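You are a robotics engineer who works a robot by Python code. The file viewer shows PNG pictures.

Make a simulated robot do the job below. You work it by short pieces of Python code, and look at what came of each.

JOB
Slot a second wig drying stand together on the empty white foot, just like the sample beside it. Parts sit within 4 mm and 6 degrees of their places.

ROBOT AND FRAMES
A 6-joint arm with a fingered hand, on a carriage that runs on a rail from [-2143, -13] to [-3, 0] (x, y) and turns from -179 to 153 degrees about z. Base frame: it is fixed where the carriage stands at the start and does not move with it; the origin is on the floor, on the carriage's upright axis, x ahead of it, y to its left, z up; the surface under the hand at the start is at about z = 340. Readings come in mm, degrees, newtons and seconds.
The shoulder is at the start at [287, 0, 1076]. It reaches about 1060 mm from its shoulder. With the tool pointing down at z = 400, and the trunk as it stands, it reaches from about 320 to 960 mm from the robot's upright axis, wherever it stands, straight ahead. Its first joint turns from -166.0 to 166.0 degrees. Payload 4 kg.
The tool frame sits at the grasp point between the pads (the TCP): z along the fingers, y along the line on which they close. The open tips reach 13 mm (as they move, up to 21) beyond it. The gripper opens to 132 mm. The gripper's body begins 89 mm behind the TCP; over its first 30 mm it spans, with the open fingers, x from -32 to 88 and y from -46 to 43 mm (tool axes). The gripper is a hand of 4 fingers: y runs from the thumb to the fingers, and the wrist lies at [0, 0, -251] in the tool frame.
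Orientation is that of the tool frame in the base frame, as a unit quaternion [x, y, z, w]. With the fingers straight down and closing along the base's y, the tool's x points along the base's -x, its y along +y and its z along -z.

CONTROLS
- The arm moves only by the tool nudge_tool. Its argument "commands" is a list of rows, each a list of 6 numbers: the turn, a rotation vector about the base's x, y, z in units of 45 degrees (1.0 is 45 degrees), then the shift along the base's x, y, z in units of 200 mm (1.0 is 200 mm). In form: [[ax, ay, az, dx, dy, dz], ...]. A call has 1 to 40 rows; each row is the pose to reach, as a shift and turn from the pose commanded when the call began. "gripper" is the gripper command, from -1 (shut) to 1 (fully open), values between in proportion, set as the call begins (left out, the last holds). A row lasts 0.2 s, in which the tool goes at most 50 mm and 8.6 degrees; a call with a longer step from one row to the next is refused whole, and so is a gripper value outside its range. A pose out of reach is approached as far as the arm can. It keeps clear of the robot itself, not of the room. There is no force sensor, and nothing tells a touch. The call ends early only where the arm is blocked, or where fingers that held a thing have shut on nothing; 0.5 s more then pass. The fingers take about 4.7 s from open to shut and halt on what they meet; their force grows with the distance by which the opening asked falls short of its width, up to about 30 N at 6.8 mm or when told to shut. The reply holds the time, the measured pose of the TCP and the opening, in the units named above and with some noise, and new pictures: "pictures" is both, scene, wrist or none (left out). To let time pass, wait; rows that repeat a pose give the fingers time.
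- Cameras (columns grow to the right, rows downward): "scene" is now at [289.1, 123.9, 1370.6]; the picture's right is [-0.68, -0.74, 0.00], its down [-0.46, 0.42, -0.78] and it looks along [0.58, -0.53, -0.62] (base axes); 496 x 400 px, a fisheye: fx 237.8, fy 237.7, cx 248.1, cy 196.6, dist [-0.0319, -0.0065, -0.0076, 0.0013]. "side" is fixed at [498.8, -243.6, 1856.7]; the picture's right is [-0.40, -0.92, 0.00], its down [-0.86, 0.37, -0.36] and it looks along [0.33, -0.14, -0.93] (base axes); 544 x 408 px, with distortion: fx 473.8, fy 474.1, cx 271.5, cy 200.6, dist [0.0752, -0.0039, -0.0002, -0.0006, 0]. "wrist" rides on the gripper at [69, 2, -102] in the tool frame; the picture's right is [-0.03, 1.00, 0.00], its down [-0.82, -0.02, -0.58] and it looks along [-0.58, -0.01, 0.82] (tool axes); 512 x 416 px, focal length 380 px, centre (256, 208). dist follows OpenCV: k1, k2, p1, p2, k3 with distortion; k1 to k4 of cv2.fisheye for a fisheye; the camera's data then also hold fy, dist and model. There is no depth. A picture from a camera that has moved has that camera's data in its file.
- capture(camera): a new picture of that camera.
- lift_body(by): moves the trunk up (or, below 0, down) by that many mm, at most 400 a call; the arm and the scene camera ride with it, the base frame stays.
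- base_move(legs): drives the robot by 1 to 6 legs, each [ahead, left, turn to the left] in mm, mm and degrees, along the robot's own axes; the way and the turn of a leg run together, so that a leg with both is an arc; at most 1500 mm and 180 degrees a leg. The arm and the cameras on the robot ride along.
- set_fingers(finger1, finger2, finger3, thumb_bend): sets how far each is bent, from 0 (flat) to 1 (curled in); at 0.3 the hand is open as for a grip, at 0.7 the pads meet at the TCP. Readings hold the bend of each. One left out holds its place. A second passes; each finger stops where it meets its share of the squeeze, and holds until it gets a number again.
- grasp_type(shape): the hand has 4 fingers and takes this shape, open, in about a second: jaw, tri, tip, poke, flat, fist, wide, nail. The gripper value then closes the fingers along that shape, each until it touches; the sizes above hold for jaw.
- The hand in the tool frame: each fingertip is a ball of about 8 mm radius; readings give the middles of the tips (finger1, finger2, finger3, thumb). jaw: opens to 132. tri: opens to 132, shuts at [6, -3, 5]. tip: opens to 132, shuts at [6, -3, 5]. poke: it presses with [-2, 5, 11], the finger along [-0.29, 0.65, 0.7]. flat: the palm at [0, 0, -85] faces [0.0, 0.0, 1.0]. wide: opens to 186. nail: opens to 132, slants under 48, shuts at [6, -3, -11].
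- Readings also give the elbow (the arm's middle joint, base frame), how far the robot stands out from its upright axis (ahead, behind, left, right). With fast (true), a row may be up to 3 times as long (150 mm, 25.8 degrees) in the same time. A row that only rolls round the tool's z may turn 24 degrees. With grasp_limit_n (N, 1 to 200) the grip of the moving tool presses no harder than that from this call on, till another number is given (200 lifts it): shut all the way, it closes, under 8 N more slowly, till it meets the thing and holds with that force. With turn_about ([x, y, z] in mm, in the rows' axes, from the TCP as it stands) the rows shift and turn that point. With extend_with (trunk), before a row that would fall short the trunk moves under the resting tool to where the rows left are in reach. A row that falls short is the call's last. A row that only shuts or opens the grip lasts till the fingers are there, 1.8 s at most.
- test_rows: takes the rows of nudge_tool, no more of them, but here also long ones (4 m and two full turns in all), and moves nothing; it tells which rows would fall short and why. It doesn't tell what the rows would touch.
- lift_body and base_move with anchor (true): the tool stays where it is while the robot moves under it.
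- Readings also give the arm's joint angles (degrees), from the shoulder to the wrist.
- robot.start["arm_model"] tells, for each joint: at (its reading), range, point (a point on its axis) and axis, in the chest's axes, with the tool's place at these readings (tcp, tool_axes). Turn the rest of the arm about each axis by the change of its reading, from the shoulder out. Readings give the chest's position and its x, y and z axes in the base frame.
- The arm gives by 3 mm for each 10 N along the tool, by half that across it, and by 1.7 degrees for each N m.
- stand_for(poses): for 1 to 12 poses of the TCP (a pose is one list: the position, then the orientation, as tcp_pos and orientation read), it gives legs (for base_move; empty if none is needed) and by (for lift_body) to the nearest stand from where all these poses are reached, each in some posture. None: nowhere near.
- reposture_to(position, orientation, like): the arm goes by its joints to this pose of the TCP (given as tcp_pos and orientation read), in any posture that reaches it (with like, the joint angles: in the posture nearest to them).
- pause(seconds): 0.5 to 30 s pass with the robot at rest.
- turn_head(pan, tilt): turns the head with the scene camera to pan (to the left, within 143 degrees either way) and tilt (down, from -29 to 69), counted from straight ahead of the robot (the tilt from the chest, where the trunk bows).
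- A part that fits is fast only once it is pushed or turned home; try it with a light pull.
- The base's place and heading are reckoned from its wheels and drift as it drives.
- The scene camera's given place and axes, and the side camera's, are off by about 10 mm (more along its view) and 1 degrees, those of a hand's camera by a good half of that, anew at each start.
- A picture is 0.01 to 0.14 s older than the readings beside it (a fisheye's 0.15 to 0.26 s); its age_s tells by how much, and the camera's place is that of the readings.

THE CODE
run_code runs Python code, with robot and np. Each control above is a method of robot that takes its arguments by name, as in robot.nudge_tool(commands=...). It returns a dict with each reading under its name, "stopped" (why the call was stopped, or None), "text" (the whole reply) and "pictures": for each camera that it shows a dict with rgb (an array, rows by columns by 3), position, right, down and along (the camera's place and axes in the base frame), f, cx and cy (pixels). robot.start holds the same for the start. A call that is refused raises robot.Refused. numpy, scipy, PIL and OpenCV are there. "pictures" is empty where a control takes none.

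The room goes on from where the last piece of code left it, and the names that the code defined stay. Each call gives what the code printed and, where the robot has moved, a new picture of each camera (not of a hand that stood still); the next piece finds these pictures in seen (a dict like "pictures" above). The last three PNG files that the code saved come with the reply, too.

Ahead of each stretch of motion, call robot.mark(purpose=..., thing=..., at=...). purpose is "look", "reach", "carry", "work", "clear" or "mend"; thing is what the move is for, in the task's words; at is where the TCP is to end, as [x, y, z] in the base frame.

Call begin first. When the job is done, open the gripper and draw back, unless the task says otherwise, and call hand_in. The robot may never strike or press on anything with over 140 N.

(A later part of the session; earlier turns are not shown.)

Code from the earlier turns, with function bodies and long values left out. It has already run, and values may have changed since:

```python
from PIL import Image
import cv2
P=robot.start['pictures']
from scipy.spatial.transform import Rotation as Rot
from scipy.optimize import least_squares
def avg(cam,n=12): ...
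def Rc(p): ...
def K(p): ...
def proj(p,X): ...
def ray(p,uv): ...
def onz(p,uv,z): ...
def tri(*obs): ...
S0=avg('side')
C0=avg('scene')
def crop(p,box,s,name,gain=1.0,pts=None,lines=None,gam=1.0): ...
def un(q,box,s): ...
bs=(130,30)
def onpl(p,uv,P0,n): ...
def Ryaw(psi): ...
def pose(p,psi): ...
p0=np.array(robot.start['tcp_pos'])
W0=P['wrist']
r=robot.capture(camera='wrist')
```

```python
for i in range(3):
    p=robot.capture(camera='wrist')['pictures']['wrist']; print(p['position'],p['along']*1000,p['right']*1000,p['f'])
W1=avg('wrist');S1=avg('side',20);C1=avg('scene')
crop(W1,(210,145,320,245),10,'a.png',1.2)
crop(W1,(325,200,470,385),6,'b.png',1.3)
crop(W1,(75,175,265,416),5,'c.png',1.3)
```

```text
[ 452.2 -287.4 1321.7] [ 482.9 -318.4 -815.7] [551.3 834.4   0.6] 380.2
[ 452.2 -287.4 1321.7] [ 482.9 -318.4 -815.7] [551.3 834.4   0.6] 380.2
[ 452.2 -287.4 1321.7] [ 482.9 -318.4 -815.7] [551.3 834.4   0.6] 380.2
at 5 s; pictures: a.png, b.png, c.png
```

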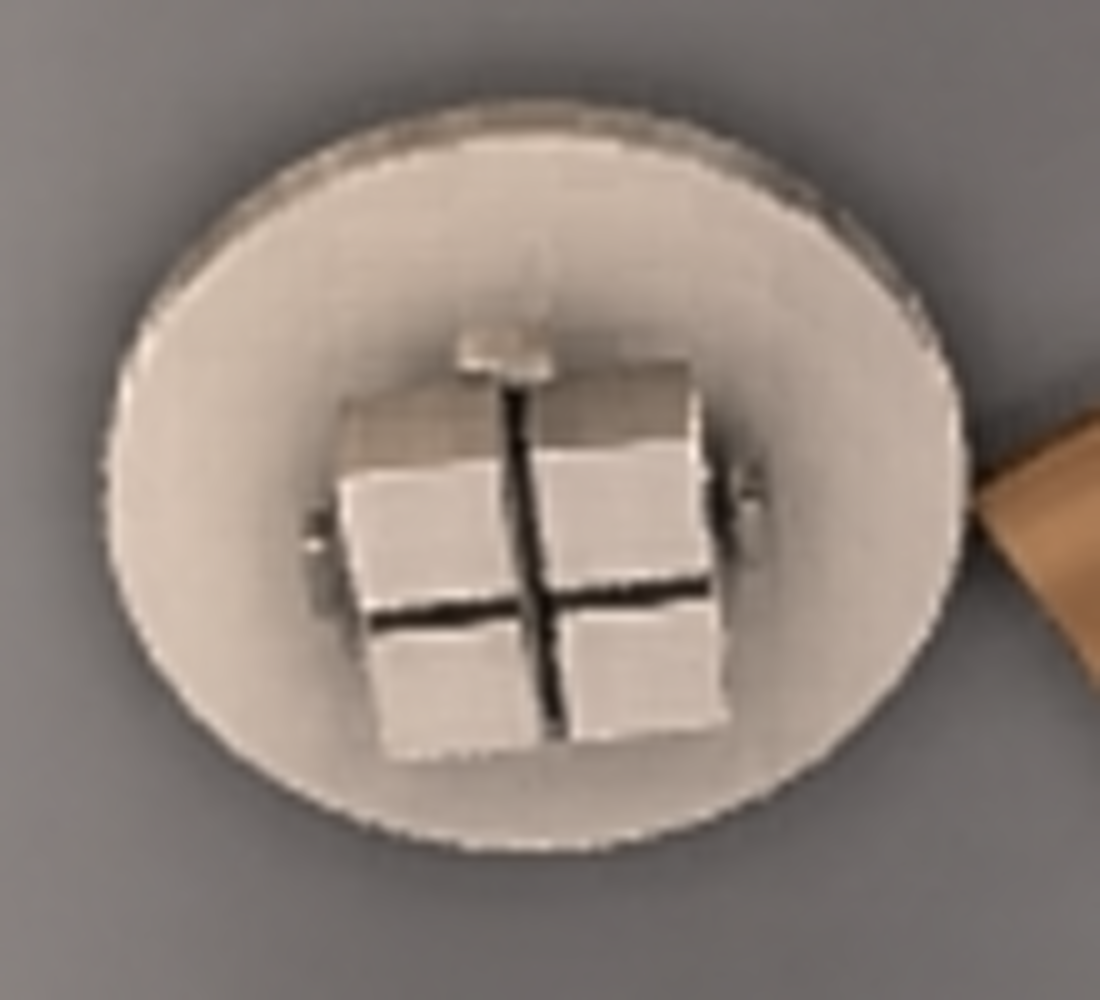

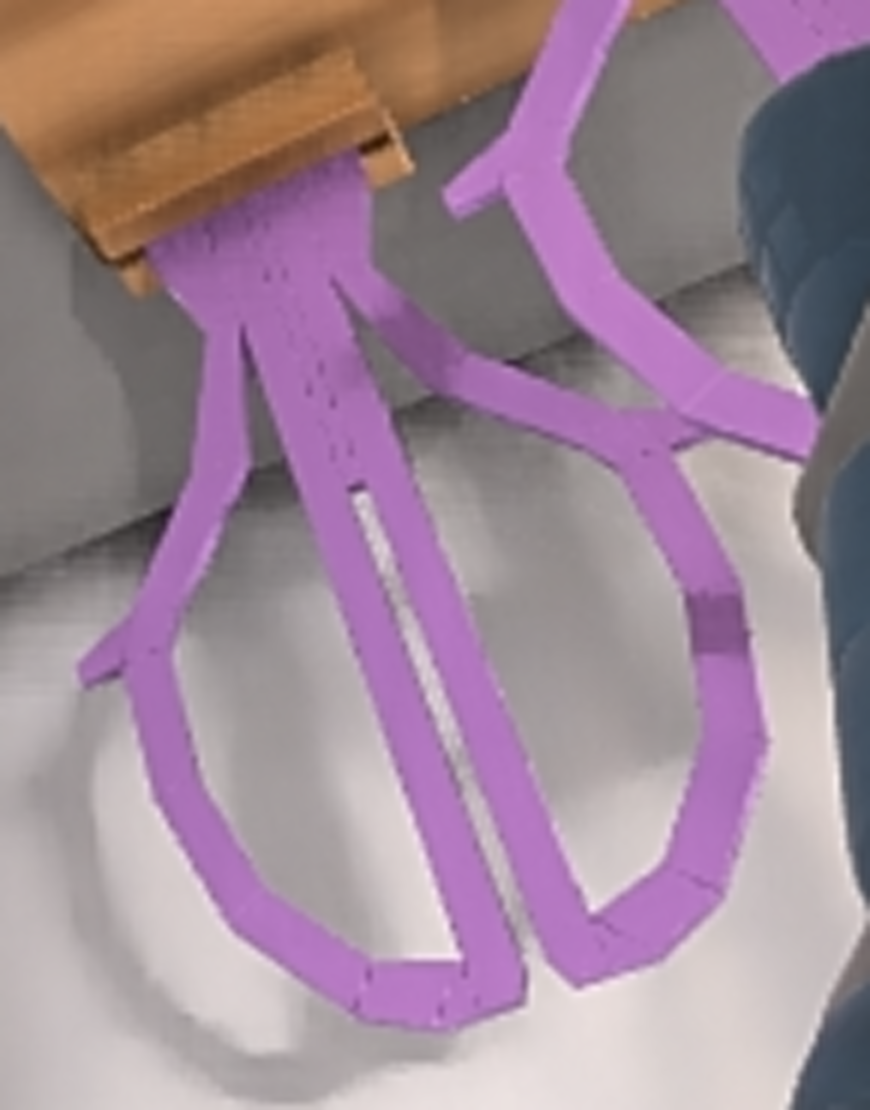

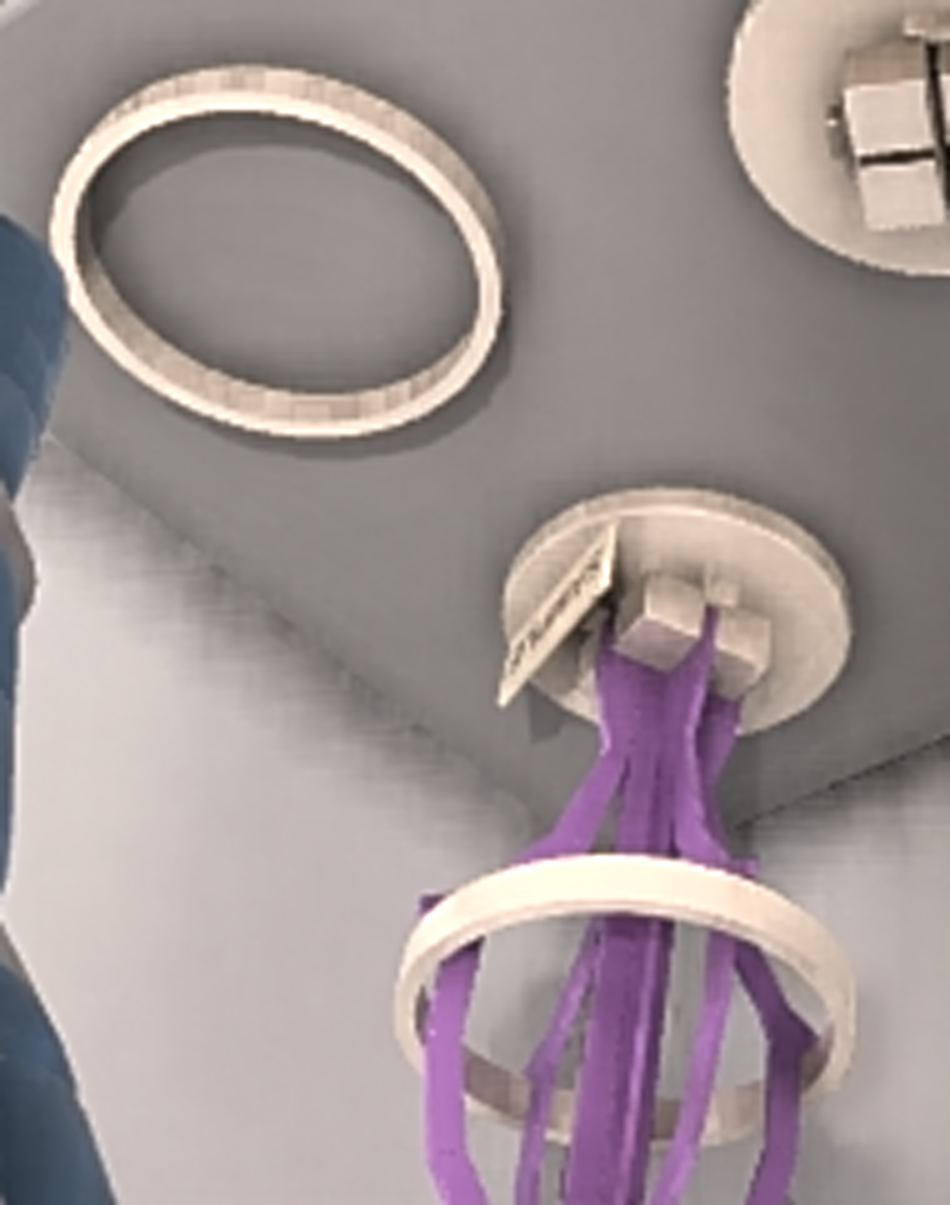

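```python
class St: pass
st=St(); st.p=np.array([511.2,-323.3,1219.2]); st.R=Rot.from_quat([0.276,0.961,0,0]); st.last=None; st.log=[]
from scipy.spatial.transform import Slerp
def rows_for(way,step=35,ang=7.0,ease=True):
    # way: list of (p,R); evenly paced rows along the polyline
    pts=[(st.p,st.R)]+[(np.array(p,float),R) for p,R in way]
    cost=[max(np.linalg.norm(b[0]-a[0])/step,np.degrees((b[1]*a[1].inv()).magnitude())/ang,1e-6) for a,b in zip(pts,pts[1:])]
    c=np.r_[0,np.cumsum(cost)]; T=c[-1]
    if ease and T>2:
        n=int(np.ceil(T+1)); v=np.ones(n); v[0]=v[-1]=.5; s=np.cumsum(v)/v.sum()*T
    else:
        n=max(1,int(np.ceil(T))); s=np.arange(1,n+1)/n*T
    s=np.clip(s,0,T)
    sl=Slerp(c,Rot.concatenate([q[1] for q in pts])); Pm=np.array([q[0] for q in pts])
    rows=[]
    for t in s:
        p=np.array([np.interp(t,c,Pm[:,k]) for k in range(3)])
        rows.append([float(x) for x in np.r_[np.degrees((sl(t)*st.R.inv()).as_rotvec())/45,(p-st.p)/200]])
    return rows,pts[-1]
def show(r):
    print({k:r.get(k) for k in ('stopped','clock','tcp_pos','orientation','gripper_width','bend','fingertips','joint angles','chest position')})
def go(way,step=35,ang=7.0,hold=0,**kw):
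    rows,end=rows_for(way,step,ang); rows+= [rows[-1]]*hold
    t=robot.test_rows(commands=rows)
    if 'every row is in reach' not in t['text']: print(t['text']); raise Exception('reach')
    r=robot.nudge_tool(commands=rows,**kw); st.last=r
    st.p,st.R=end[0].copy(),end[1]; st.log.append((st.p.copy(),st.R,r))
    show(r); print('cmd',st.p,'err',np.array(r['tcp_pos'])-st.p,np.degrees((Rot.from_quat(r['orientation'])*st.R.inv()).as_rotvec()))
    if r['stopped']: print(r['text'])
    return r
def wview(n=6):
    p=avg('wrist',n); p['tcp']=np.array(st.last['tcp_pos']); p['q']=np.array(st.last['orientation']); p['cp']=st.p.copy(); p['cR']=st.R; p['tips']=np.array(st.last['fingertips']); return p
W1['tcp']=np.array([511.2,-323.3,1219.5]);W1['q']=np.array([0.276,0.961,0,0]);W1['cp']=st.p.copy();W1['cR']=st.R
def gv(w): return w/132*2-1
r=go([((765,-310,1205),Ryaw(-80))],gripper=gv(100))
W2=wview(); S2=avg('side')
crop(W2,(0,0,512,416),2,'a.png',1.2)
```

```text
{'stopped': None, 'clock': 6.8, 'tcp_pos': [763.2, -310.5, 1204.2], 'orientation': [0.642, 0.766, -0.001, -0.001], 'gripper_width': 99.6, 'bend': [0.4, 0.4, 0.4, 0.4], 'fingertips': [[18.8, 58.2, 5.1], [-17.3, 58.1, 4.9], [-17.5, -58.4, 4.6], [17.9, -58.3, 5.2]], 'joint angles': [-12.9, 35.6, 0.0, 76.3, -0.1, 68.4, -29.2], 'chest position': [157.6, -99.7, 1237.6]}
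cmd [ 765. -310. 1205.] err [-1.8 -0.5 -0.8] [-0.01  0.16  0.07]
at 7 s; pictures: scene, wrist, side, a.png
```

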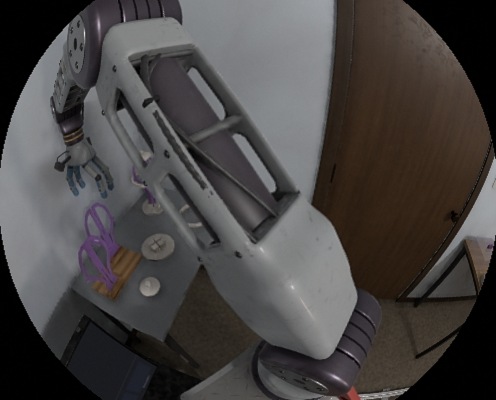

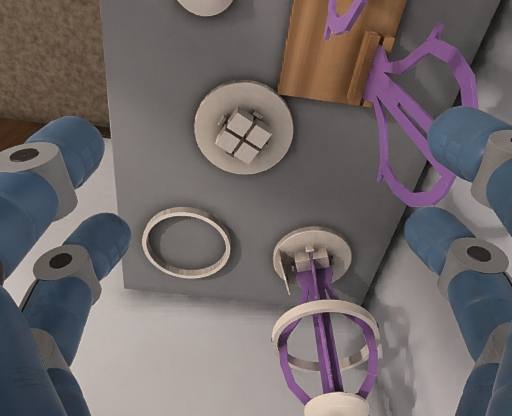

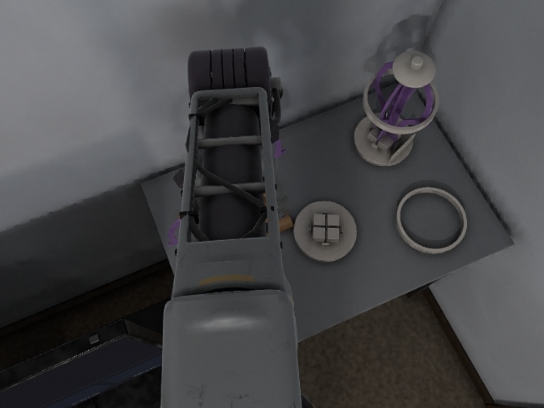

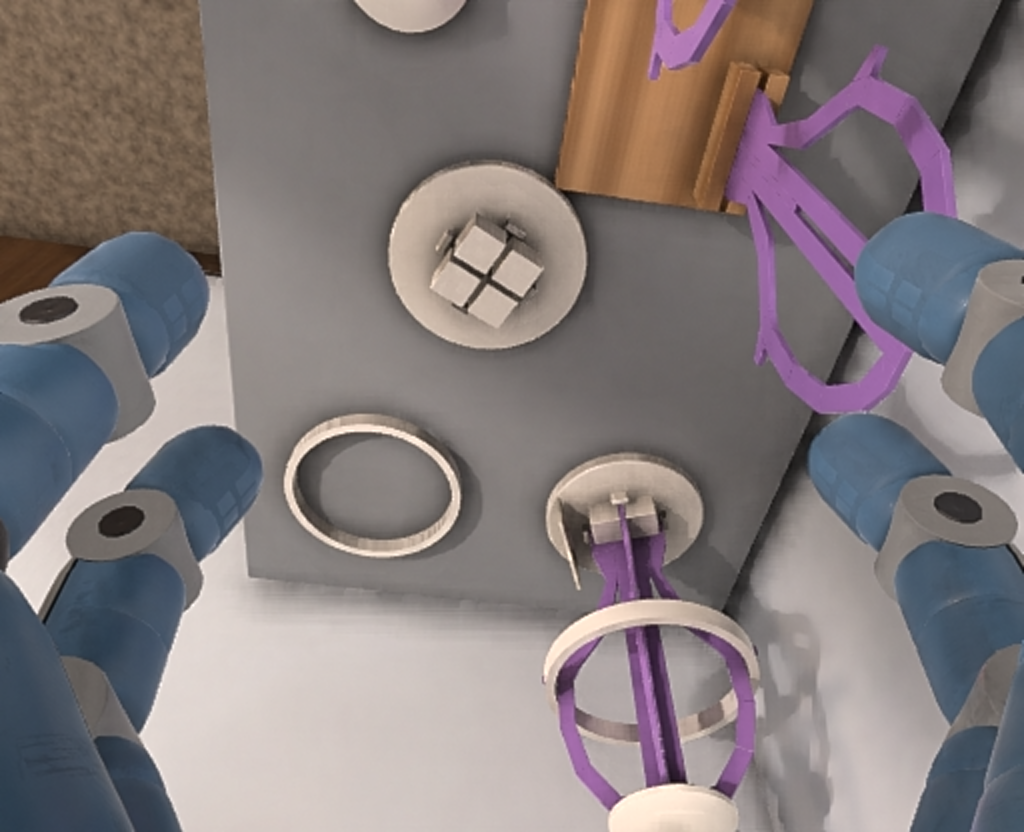

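```python
r=robot.lift_body(by=-100); show(r); st.last=r; st.p=st.p+[0,0,-100]
W3=wview(); C3=avg('scene'); S3=avg('side')
crop(W3,(0,0,512,416),2,'a.png',1.2)
crop(W2,(190,75,300,180),10,'b.png',1.2)
```

```text
{'stopped': None, 'clock': 8.6, 'tcp_pos': [764.1, -311.5, 1105.5], 'orientation': [0.642, 0.767, 0.0, 0.0], 'gripper_width': 99.6, 'bend': [0.4, 0.4, 0.4, 0.4], 'fingertips': [[18.8, 58.2, 5.1], [-17.3, 58.1, 4.9], [-17.5, -58.4, 4.6], [17.9, -58.3, 5.2]], 'joint angles': [-14.5, 25.9, 0.0, 92.3, -0.1, 61.9, -27.8], 'chest position': [220.3, -137.9, 1135.1]}
at 9 s; pictures: scene, wrist, side, a.png, b.png
```

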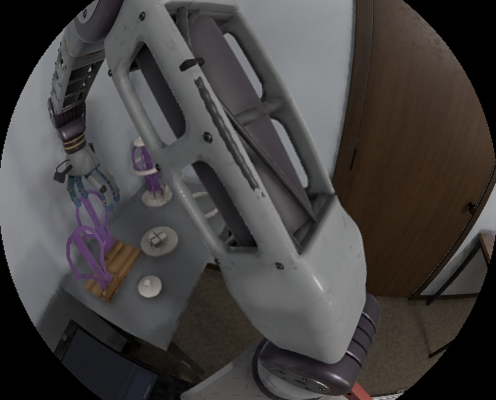

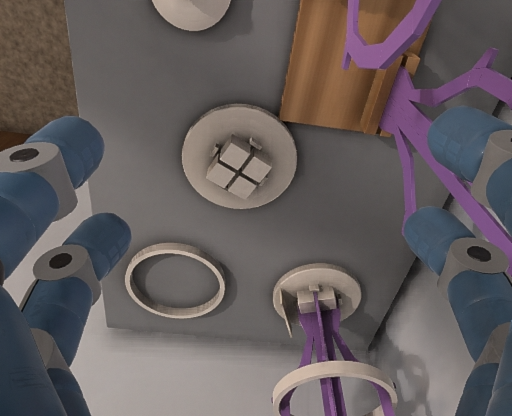

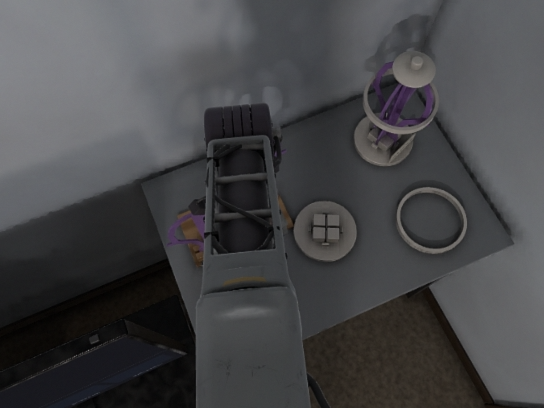

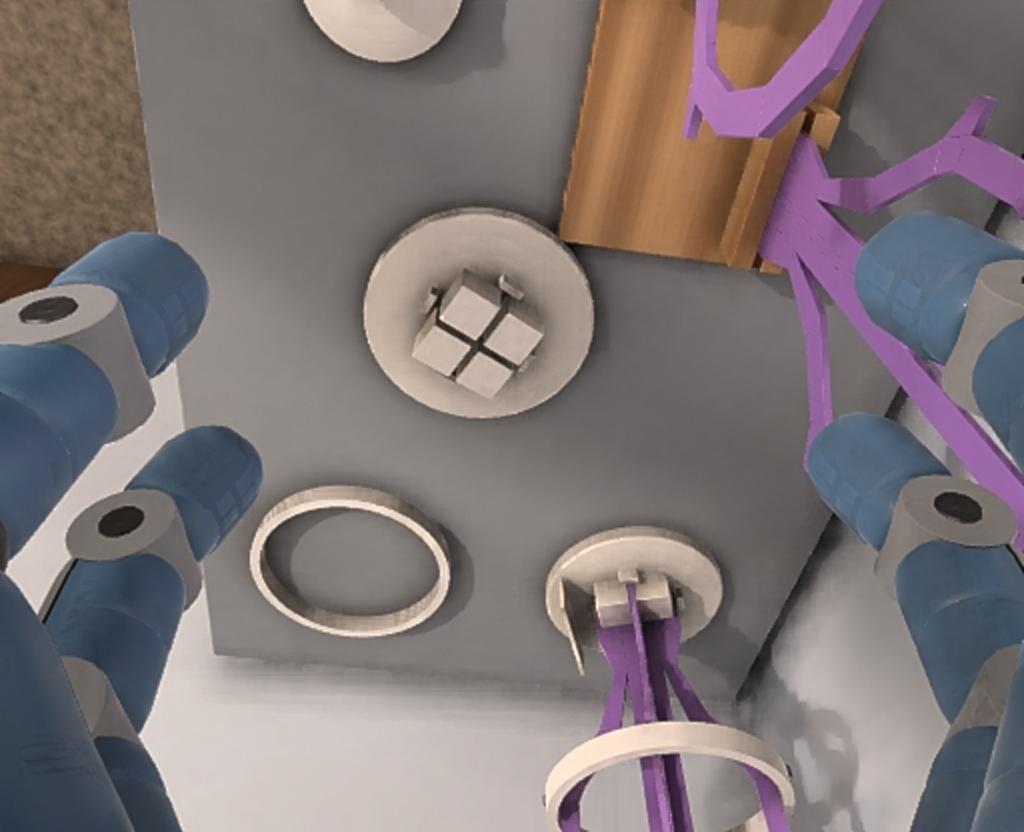

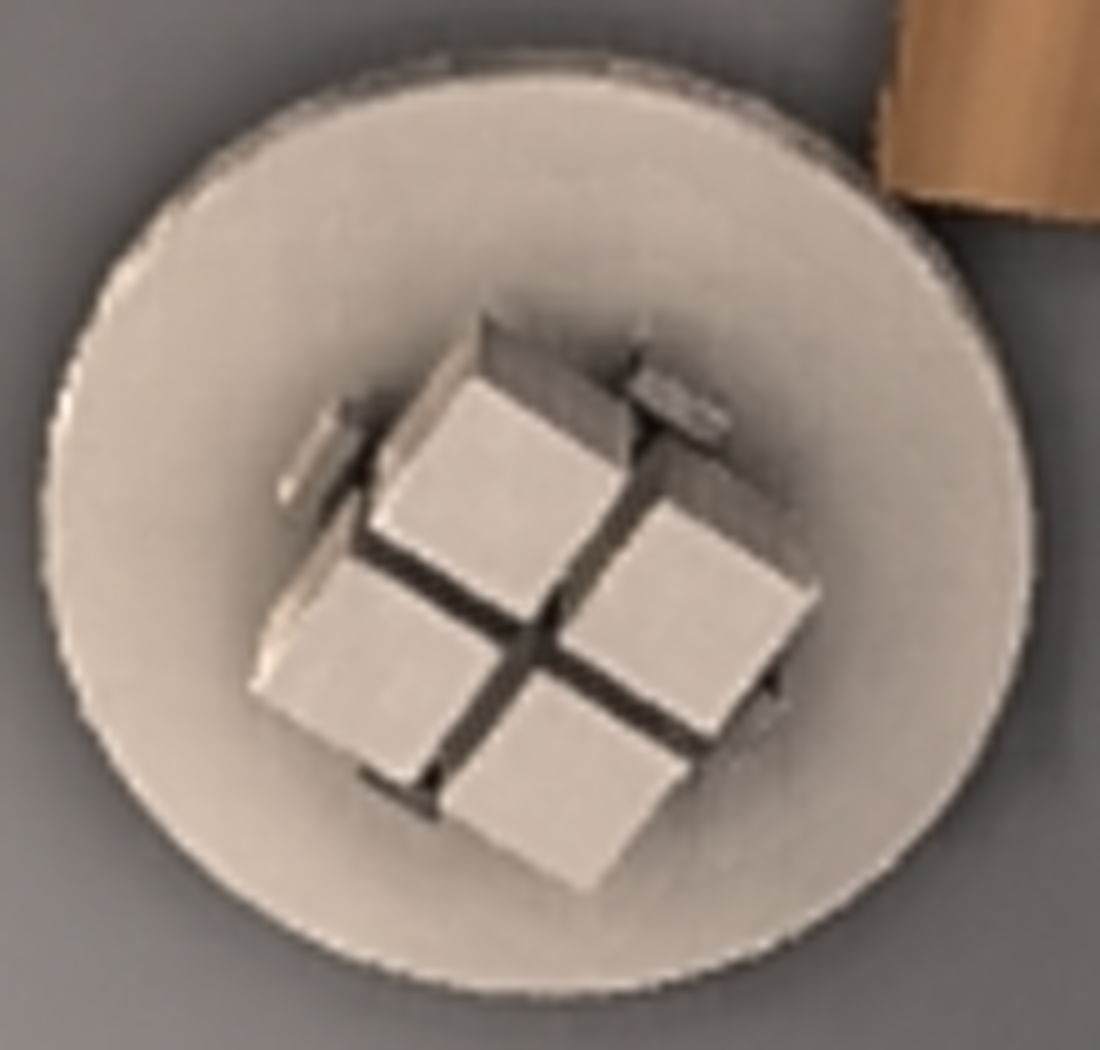

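```python
f1=lambda q:un(q,(210,145),10); f2=lambda q:un(q,(190,75),10); a1=lambda q:un(q,(325,200),6); h=lambda q:un(q,(0,0),2)
print('cross',tri((W1,f1((540,604))),(W2,f2((532,648))),(W3,h((477,346)))))
print('rack c',tri((W1,f1((975,505))),(W2,f2((880,188))),(W3,h((559,239)))))
print('tableR',tri((W2,h((248,575))),(W3,h((215,653))),(S0,un((1152,638),bs,3))))
print('A tab+y',tri((W2,h((880,46))),(W3,h((988,97))),(W1,a1((715,425)))))
print('A slot end',tri((W2,h((797,208))),(W1,a1((357,488)))))
print('A tab-y',tri((W2,h((757,362))),(W1,a1((80,678)))))
print('A corner',tri((W2,h((818,411))),(W1,a1((232,925)))),tri((W2,h((862,413))),(W1,a1((365,1018)))),tri((W2,h((950,150))),(W1,a1((767,740)))))
crop(W2,(340,15,490,215),6,'a.png',1.3)
crop(W3,(178,98,302,214),9,'b.png',1.2)
crop(W1,(300,60,512,280),5,'c.png',1.2)
```

```text
cross (array([ 766.56, -480.63,  795.53]), [np.float64(1.942304029649493), np.float64(0.8994246098994763), np.float64(1.5654585580478007)])
rack c (array([ 807.51, -415.73,  766.73]), [np.float64(1.4417272693246095), np.float64(0.6383337527430828), np.float64(1.2189247321406218)])
tableR (array([ 558.96, -904.6 ,  730.16]), [np.float64(4.716173418049219), np.float64(2.5662684674845835), np.float64(5.281234877530912)])
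A tab+y (array([ 923.05, -278.14,  930.87]), [np.float64(0.5133045903015678), np.float64(1.3615839457098098), np.float64(1.5206925711716683)])
A slot end (array([ 924.13, -361.41,  906.17]), [np.float64(1.1265968087851381), np.float64(1.1265968087850324)])
A tab-y (array([ 924.57, -445.22,  929.18]), [np.float64(0.8736323529612042), np.float64(0.8736323529610253)])
A corner (array([ 924.8 , -422.55, 1010.42]), [np.float64(1.1363198055334032), np.float64(1.136319805533615)]) (array([ 924.16, -399.84, 1042.6 ]), [np.float64(2.1395415543000946), np.float64(2.1395415543002216)]) (array([ 930.41, -300.12, 1007.52]), [np.float64(1.327396779137982), np.float64(1.3273967791379906)])
at 9 s; pictures: a.png, b.png, c.png
```

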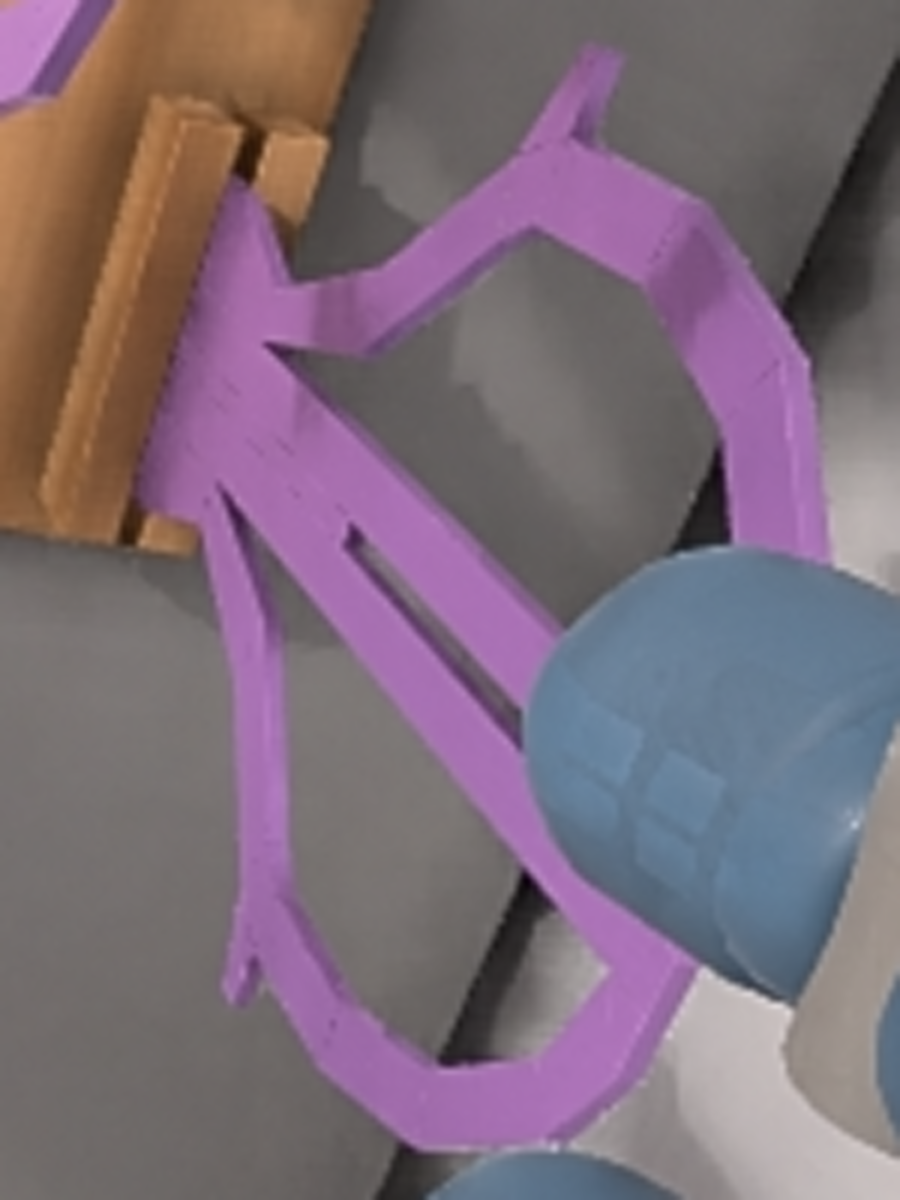

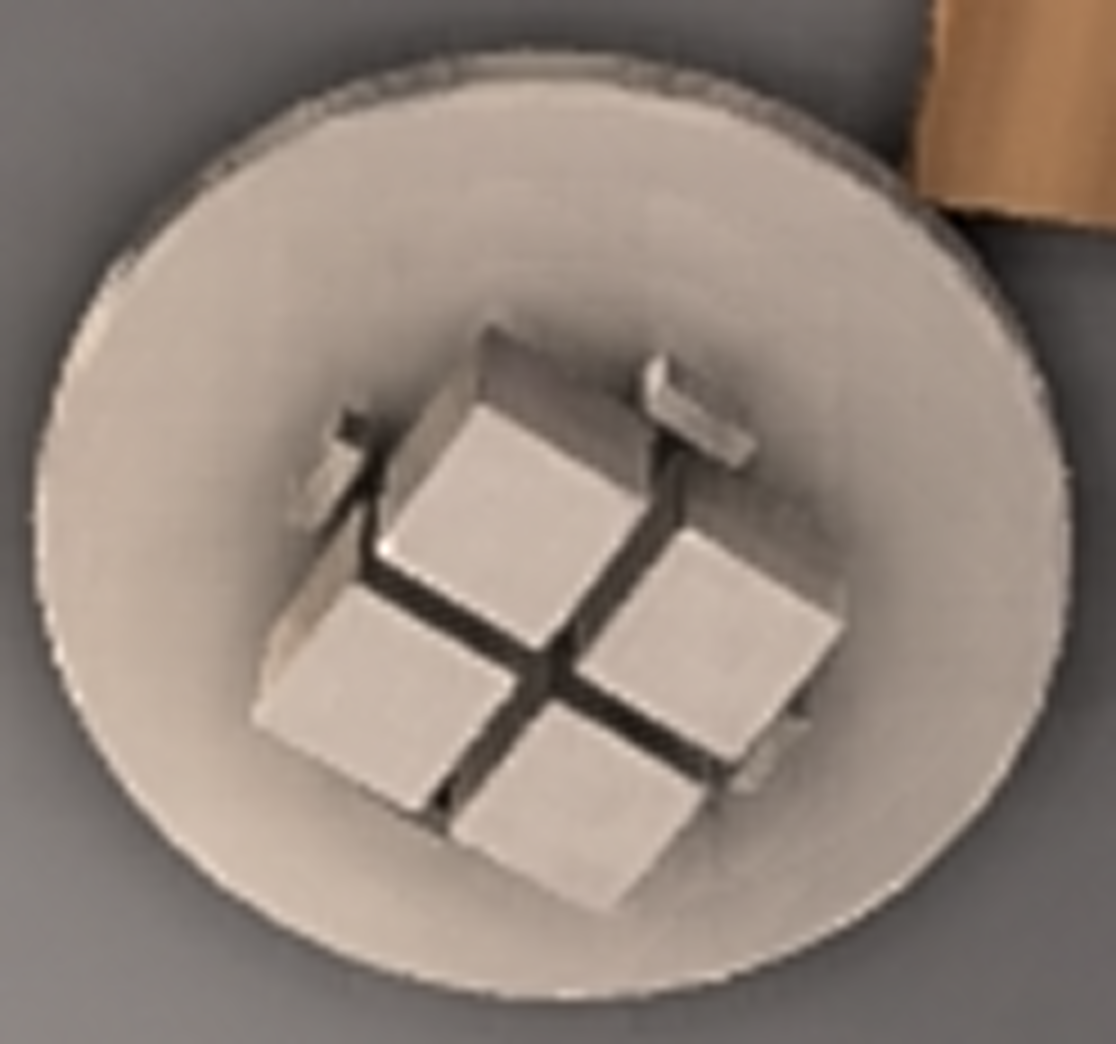

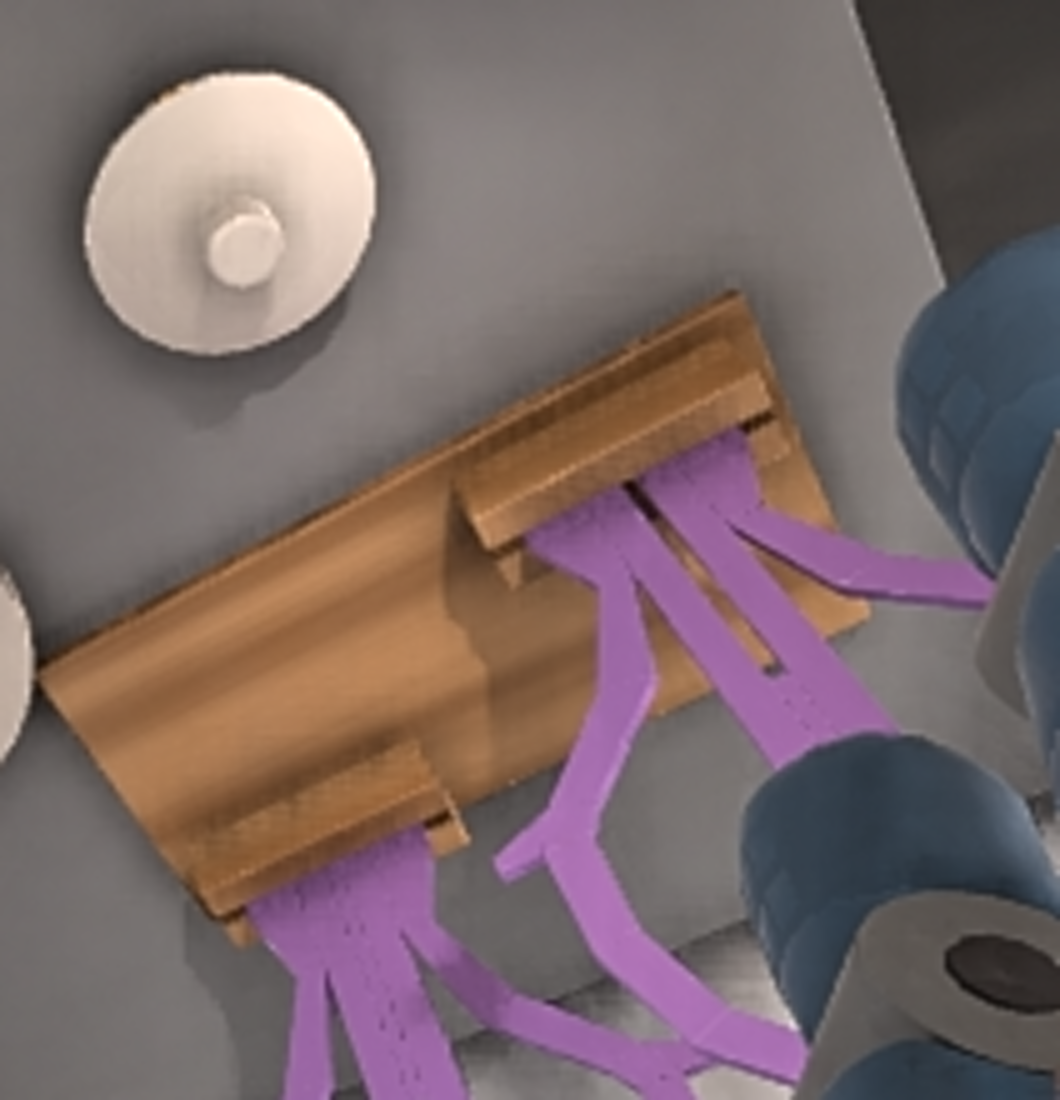

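```python
for n,q in dict(b=(148,243),neck=(208,333),k=(194,490),tabroot=(130,615),tab1=(79,665),tab2=(84,690),tab3=(124,675),o1=(155,800),o2=(232,925),o3=(365,1018),o4=(450,1030),top=(526,1003),ch=(524,965),i4=(460,960),i3=(368,959),i2=(265,893),i1=(198,780),i0=(174,645),ik=(249,465),iv=(243,325),send=(350,490),topR=(578,988),chR=(545,950),o4R=(662,958),o3R=(722,897),o2R=(767,740),o1R=(740,590),bR=(360,152)).items():
    X=onpl(W1,a1(q),(924,0,0),(1,0,0)); print(n,X[1:]-[-362,1050])
# rectified view
def rect(p,O,eu,ew,ur,wr,s):
    U,Wg=np.meshgrid(np.arange(ur[0],ur[1],1/s),np.arange(wr[1],wr[0],-1/s))
    X=np.array(O)+U[...,None]*np.array(eu)+Wg[...,None]*np.array(ew)
    uv=proj(p,X.reshape(-1,3)).reshape(*U.shape,2).astype(np.float32)
    return cv2.remap(p['rgb'],uv[...,0],uv[...,1],cv2.INTER_CUBIC)
Image.fromarray(np.hstack([rect(p,(923,-362,1050),(0,1,0),(0,0,1),(-100,100),(-300,20),3) for p in (W1,W2)])).save('a.png')
for n,o in dict(ringc=((W1,(131,227.5)),(W2,h((374,489))),(W3,h((350,567)))),capk=((W1,un((245,251),(300,60),5)),(C1,(149.3,286))),capc=((W1,un((230,212),(300,60),5)),(W3,(191,-8))),sfoot=((W1,(210.5,299.5)),(W2,h((625,519))),(W3,h((635,593))))).items(): print(n,tri(*o))
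```

```text
b [ -31.36 -263.8 ]
neck [ -22.49 -217.88]
k [ -39.34 -165.21]
tabroot [ -65.16 -133.91]
tab1 [ -81.84 -124.96]
tab2 [ -81.98 -116.85]
tab3 [ -70.57 -116.57]
o1 [-70.31 -78.22]
o2 [-59.46 -39.83]
o3 [-36.19  -8.76]
o4 [-19.69  -0.41]
top [-2.98 -0.83]
ch [-0.66 -8.74]
i4 [-12.95 -14.3 ]
i3 [-31.79 -21.28]
i2 [-50.04 -44.64]
i1 [-58.6  -79.21]
i0 [ -55.75 -119.52]
ik [ -23.05 -165.77]
iv [ -12.29 -215.09]
send [  -0.22 -144.54]
topR [ 8.   -0.41]
chR [  4.49 -10.39]
o4R [25.81 -0.9 ]
o3R [41.51 -9.12]
o2R [ 63.28 -38.78]
o1R [ 72.74 -75.51]
bR [  36.68 -260.88]
ringc (array([ 690.87, -723.49,  765.27]), [np.float64(0.46520817178034024), np.float64(1.936730720349233), np.float64(1.7982110275551877)])
capk (array([ 694.81, -288.16,  782.76]), [np.float64(3.8166876856635876), np.float64(3.816687685663556)])
capc (array([ 692.81, -291.07,  769.69]), [np.float64(5.927500290423126), np.float64(5.927500290423121)])
sfoot (array([ 932.98, -724.  ,  762.13]), [np.float64(0.8680466758318983), np.float64(1.323702516242648), np.float64(0.7297628932686894)])
at 9 s; pictures: a.png
```

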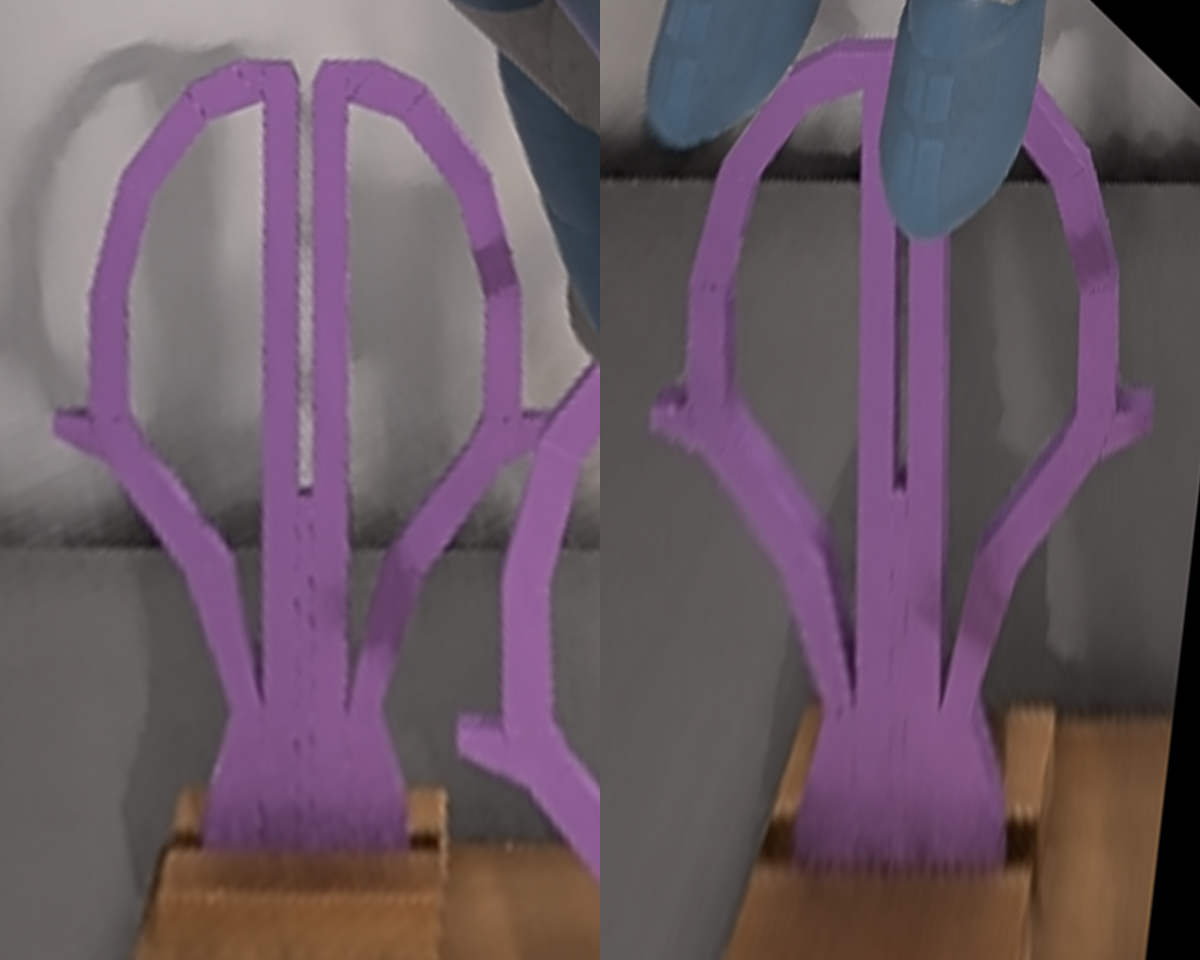

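```python
from scipy.ndimage import map_coordinates, gaussian_filter1d
V=dict(W1=W1,W2=W2,W3=W3,S1=S1,C1=C1,C3=C3)
par=dict(he=np.zeros(6),side=np.zeros(6),scene=np.zeros(6),fw=np.zeros(1),
 foot=np.array([766.5,-480.6,795.5,-26.]),fdim=np.array([30,3,74,30.,10]),
 ring=np.array([691,-723.5,768.]),rdim=np.array([82,74,15.]),cap=np.array([693,-290,770,42.]),sfoot=np.array([933,-724.]),
 A=np.array([926,-360.5,1049,0,0,0.]),B=np.array([822,-222,1049,0,0,0.]),th=np.array([5.]),
 outl=np.array([[5.5,0],[22.7,0],[39,-8.5],[61,-38.5],[71.5,-76],[71.5,-116],[83,-116],[83,-124],[66.5,-133],[40,-165],[24,-217],[33.5,-247],[33.5,-262]],float).ravel(),
 inl=np.array([[14,-215],[14,-13.5],[33,-20],[51,-43.5],[60,-78],[59,-119],[26,-165],[14,-215]],float).ravel(),bias=np.zeros(4))
prior=dict(he=[4,4,4,.6,.6,.6],side=[15,15,15,1.5,1.5,1.5],scene=[12,12,12,1.2,1.2,1.2],fw=[0.002],th=[1],bias=[.3]*4)
prior['outl']=[3]*26; prior['inl']=[3]*16; prior['outl'][1]=prior['outl'][3]=0.001
par0={k:v.copy() for k,v in par.items()}
def addview(n,p):
    V[n]=p
    if n[0]!='S': par['v'+n]=np.zeros(6); par0['v'+n]=np.zeros(6); prior['v'+n]=[.5,.5,.5,.06,.06,.06]
    a=p['rgbf']; p['L']=a.mean(2); p['P']=(a[...,0]+a[...,2])/2-a[...,1]
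for n in list(V): addview(n,V[n])
def cam(n,q=None):
    q=q or par; p=dict(V[n]); d=q[{'W':'he','S':'side','C':'scene'}[n[0]]]+q.get('v'+n,0)
    M=Rc(p); u,_,vt=np.linalg.svd(M); M=u@vt
    p['position']=p['position']+d[:3]@M; M=Rot.from_rotvec(np.radians(d[3:])).as_matrix().T@M
    p['right'],p['down'],p['along']=M
    if n[0]=='W': p['f']=p['f']*(1+q['fw'][0])
    return p
def pframe(v):
    # plate frame: columns u (along), n (normal), w (up); v = x,y,z, in-plane tilt, lean, yaw
    M=(Rot.from_euler('z',v[5],degrees=True)*Rot.from_euler('y',v[4],degrees=True)*Rot.from_euler('x',v[3],degrees=True)).as_matrix()
    return np.array(v[:3]),M[:,1],M[:,0],M[:,2]
def seg_samples(L0,L,sp=4.,m=2.5):
    P_=[];T=[]
    for i in range(len(L)-1):
        l=np.linalg.norm(L0[i+1]-L0[i]); k=max(1,int((l-2*m)/sp)); t=(m+(np.arange(k)+.5)/k*(l-2*m))/l
        d=L[i+1]-L[i]; P_.append(L[i]+t[:,None]*d); T.append(np.tile(d/np.linalg.norm(d),(k,1)))
    return np.vstack(P_),np.vstack(T)
def f_plate(key):
    def f(q,c):
        O,u,n,w=pframe(q[key]); Ps=[];Ts=[];Ns=[]
        for nm,sg in(('outl',1),('inl',-1)):
            p,t=seg_samples(par0[nm].reshape(-1,2),q[nm].reshape(-1,2)); nn=sg*np.c_[-t[:,1],t[:,0]]
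            for m in([1,1],[-1,1]): Ps.append(p*m);Ts.append(t*m);Ns.append(nn*m)
        E=np.array([u,w]); X=O+np.vstack(Ps)@E;T=np.vstack(Ts)@E;N=np.vstack(Ns)@E
        near=np.sign((c-O)@n); vis=((c-X)*N).sum(1)>0
        X=X+(np.where(vis,-near,near)*q['th'][0]/2)[:,None]*n
        return X,T,N
    return f
def f_blocks(key='foot',inner=True):
    def f(q,c):
        x,y,z,a=q[key]; H,s=q['fdim'][:2]; X=[];T=[];N=[]
        t=np.linspace(6,27,8)
        for k in range(4):
            an=np.radians(a+90*k); e=np.array([np.cos(an),np.sin(an),0]); g=np.array([-e[1],e[0],0])
            for sg in(1,-1):
                X.append([x,y,z]+t[:,None]*e+sg*(s if inner else H)*g);T.append(np.tile(e,(8,1)));N.append(np.tile((-sg if inner else sg)*g,(8,1)))
        return np.vstack(X),np.vstack(T),np.vstack(N)
    return f
def cyl(C,r,hh,c,sg=1,n=60):
    a=np.arange(n)/n*2*np.pi; e=np.c_[np.cos(a),np.sin(a),0*a]; X=np.array(C)+r*e; N=sg*e
    vis=((c-X)*N).sum(1)>0; X[:,2]-=hh*vis
    return X,np.c_[-e[:,1],e[:,0],0*a],N
def f_disc(key='foot'): return lambda q,c:cyl(q[key][:3]-[0,0,q['fdim'][3]],q['fdim'][2],q['fdim'][4],c)
f_sdisc=lambda q,c:cyl(np.r_[q['sfoot'],q['foot'][2]-q['fdim'][3]],q['fdim'][2],q['fdim'][4],c)
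f_ro=lambda q,c:cyl(q['ring'],q['rdim'][0],q['rdim'][2],c)
f_ri=lambda q,c:cyl(q['ring'],q['rdim'][1],q['rdim'][2],c,-1)
f_cap=lambda q,c:cyl(q['cap'][:3],q['cap'][3],0,c,n=40)
def measure(ft,rng,mask=None):
    n,f,ch=ft[:3]; p=cam(n); X,T,N=f(par,p['position']); uv=proj(p,X); t=proj(p,X+.1*T)-uv; t/=np.linalg.norm(t,axis=1)[:,None]
    nn=np.c_[-t[:,1],t[:,0]]; o=proj(p,X+.1*N)-uv; nn*=np.sign((nn*o).sum(1))[:,None]
    s=np.arange(-rng-2,rng+2.01,.125); Q=uv[:,None]+s[None,:,None]*nn[:,None]
    I=map_coordinates(V[n][ch],[Q[...,1],Q[...,0]],order=1,mode='nearest'); G=-gaussian_filter1d(I,5,axis=1,order=1)*8
    inr=np.abs(s)<=rng; k=np.argmax(np.where(inr,G,-1e9),1); g=G[np.arange(len(k)),k]
    H_,W_=V[n][ch].shape
    ok=(g>(5 if ch=='P' else 7))&(np.abs(s[k])<rng-.1)&(uv[:,0]>4)&(uv[:,1]>4)&(uv[:,0]<W_-5)&(uv[:,1]<H_-5)&((X-p['position'])@p['along']>20)
    if 'occ' in V[n]: ok&=map_coordinates(V[n]['occ'],[uv[:,1],uv[:,0]],order=0,mode='nearest')==0
    if ch=='L': ok&=map_coordinates(V[n]['P'],[Q[...,1],Q[...,0]],order=1,mode='nearest').max(1)<14
    if len(ft)>3: ok&=ft[3](X,uv)
    return dict(ft=ft,ok=ok,m=(uv+s[k][:,None]*nn)[ok],nn=nn[ok])
def fit(feats,keys,rngs=(4,2.5,1.5),extra=None,verbose=True):
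    for rng in rngs:
        Ms=[measure(ft,rng) for ft in feats]
        sz=np.cumsum([0]+[len(par[k]) for k in keys])
        def mk(x):
            q=dict(par); q.update({k:x[a:b] for k,a,b in zip(keys,sz,sz[1:])}); return q
        def res(x,split=False):
            q=mk(x); cs={}; out=[]
            for M in Ms:
                n,f,ch=M['ft'][:3]
                if n not in cs: cs[n]=cam(n,q)
                if M['ok'].sum()==0: out.append(np.zeros(0)); continue
                X=f(q,cs[n]['position'])[0][M['ok']]
                out.append(((proj(cs[n],X)-M['m'])*M['nn']).sum(1)+q['bias'][(ch=='P')+2*(n[0]!='W')])
            if split: return out
            e=np.concatenate(out)/.35; e=np.sign(e)*np.sqrt(2*np.log1p(e*e/2))*.5
            pr=[(q[k]-par0[k])/np.array(prior[k]) for k in keys if k in prior]
            return np.concatenate([e]+pr+([extra(q)] if extra else []))
        sol=least_squares(res,np.concatenate([par[k] for k in keys]),method='lm',max_nfev=12*(sz[-1]+1),x_scale='jac')
        par.update(mk(sol.x))
    sd=np.sqrt(np.diag(np.linalg.pinv(sol.jac.T@sol.jac)))
    if verbose:
        print([(M['ft'][0],len(o),round(float(np.median(np.abs(o))),2) if len(o) else None) for M,o in zip(Ms,res(sol.x,True))])
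        for k,a,b in zip(keys,sz,sz[1:]):
            if k not in('outl','inl'): print(k,par[k],'+-',sd[a:b])
    return Ms
def overlay(n,feats,box,s,name,gain=1.3):
    p=cam(n); pts=[proj(p,ft[1](par,p['position'])[0]) for ft in feats if ft[0]==n]
    crop(V[n],box,s,name,gain,pts=np.clip(np.vstack(pts),-999,999))
# coarse alignment of side and scene cameras by points
def align(n,key,obs):
    def res(x):
        q=dict(par);q[key]=x;p=cam(n,q); return np.r_[np.concatenate([proj(p,X)[0]-uv for X,uv in obs]),x/np.array(prior[key])]
    s=least_squares(res,par[key]); par[key]=s.x; print(key,s.x,s.fun)
align('S1','side',[((766.5,-480.6,795.5),un((729,294),(235,190),8)),((807.5,-415.7,766.7),un((935,735),(160,120),7)),((691,-723.5,765),un((905,568),bs,3)),((926,-360.5,1049),un((612,116),(160,120),7)),((933,-724,762),un((350,790),(340,40),8)),((693,-290,770),un((223,800),(235,190),8))])
p=cam('S1'); par['B'][:3]=onz(p,un((265,635),(160,120),7),1049); print(par['B'])
F=[]
for n in('W1','W2','W3','S1','C1'):
    F+=[(n,f_disc(),'L'),(n,f_plate('A'),'P'),(n,f_plate('B'),'P'),(n,f_ro,'L'),(n,f_ri,'L'),(n,f_cap,'L')]
    if n[0]!='C': F+=[(n,f_blocks(),'L'),(n,f_sdisc,'L')]
overlay('S1',F,(150,100,480,320),3,'a.png'); overlay('C1',F,(65,185,225,305),6,'b.png'); overlay('W3',F,(0,0,512,416),2,'c.png')
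```

```text
side [-4.04 -0.85  5.14 -0.14 -0.6  -0.14] [ 0.46 -0.19  0.    0.31 -0.52  0.86 -0.4  -0.21 -0.14 -0.48  0.61 -0.26 -0.27 -0.06  0.34 -0.09 -0.4  -0.09]
[ 820.98 -223.1  1049.      0.      0.      0.  ]
at 9 s; pictures: a.png, b.png, c.png
```

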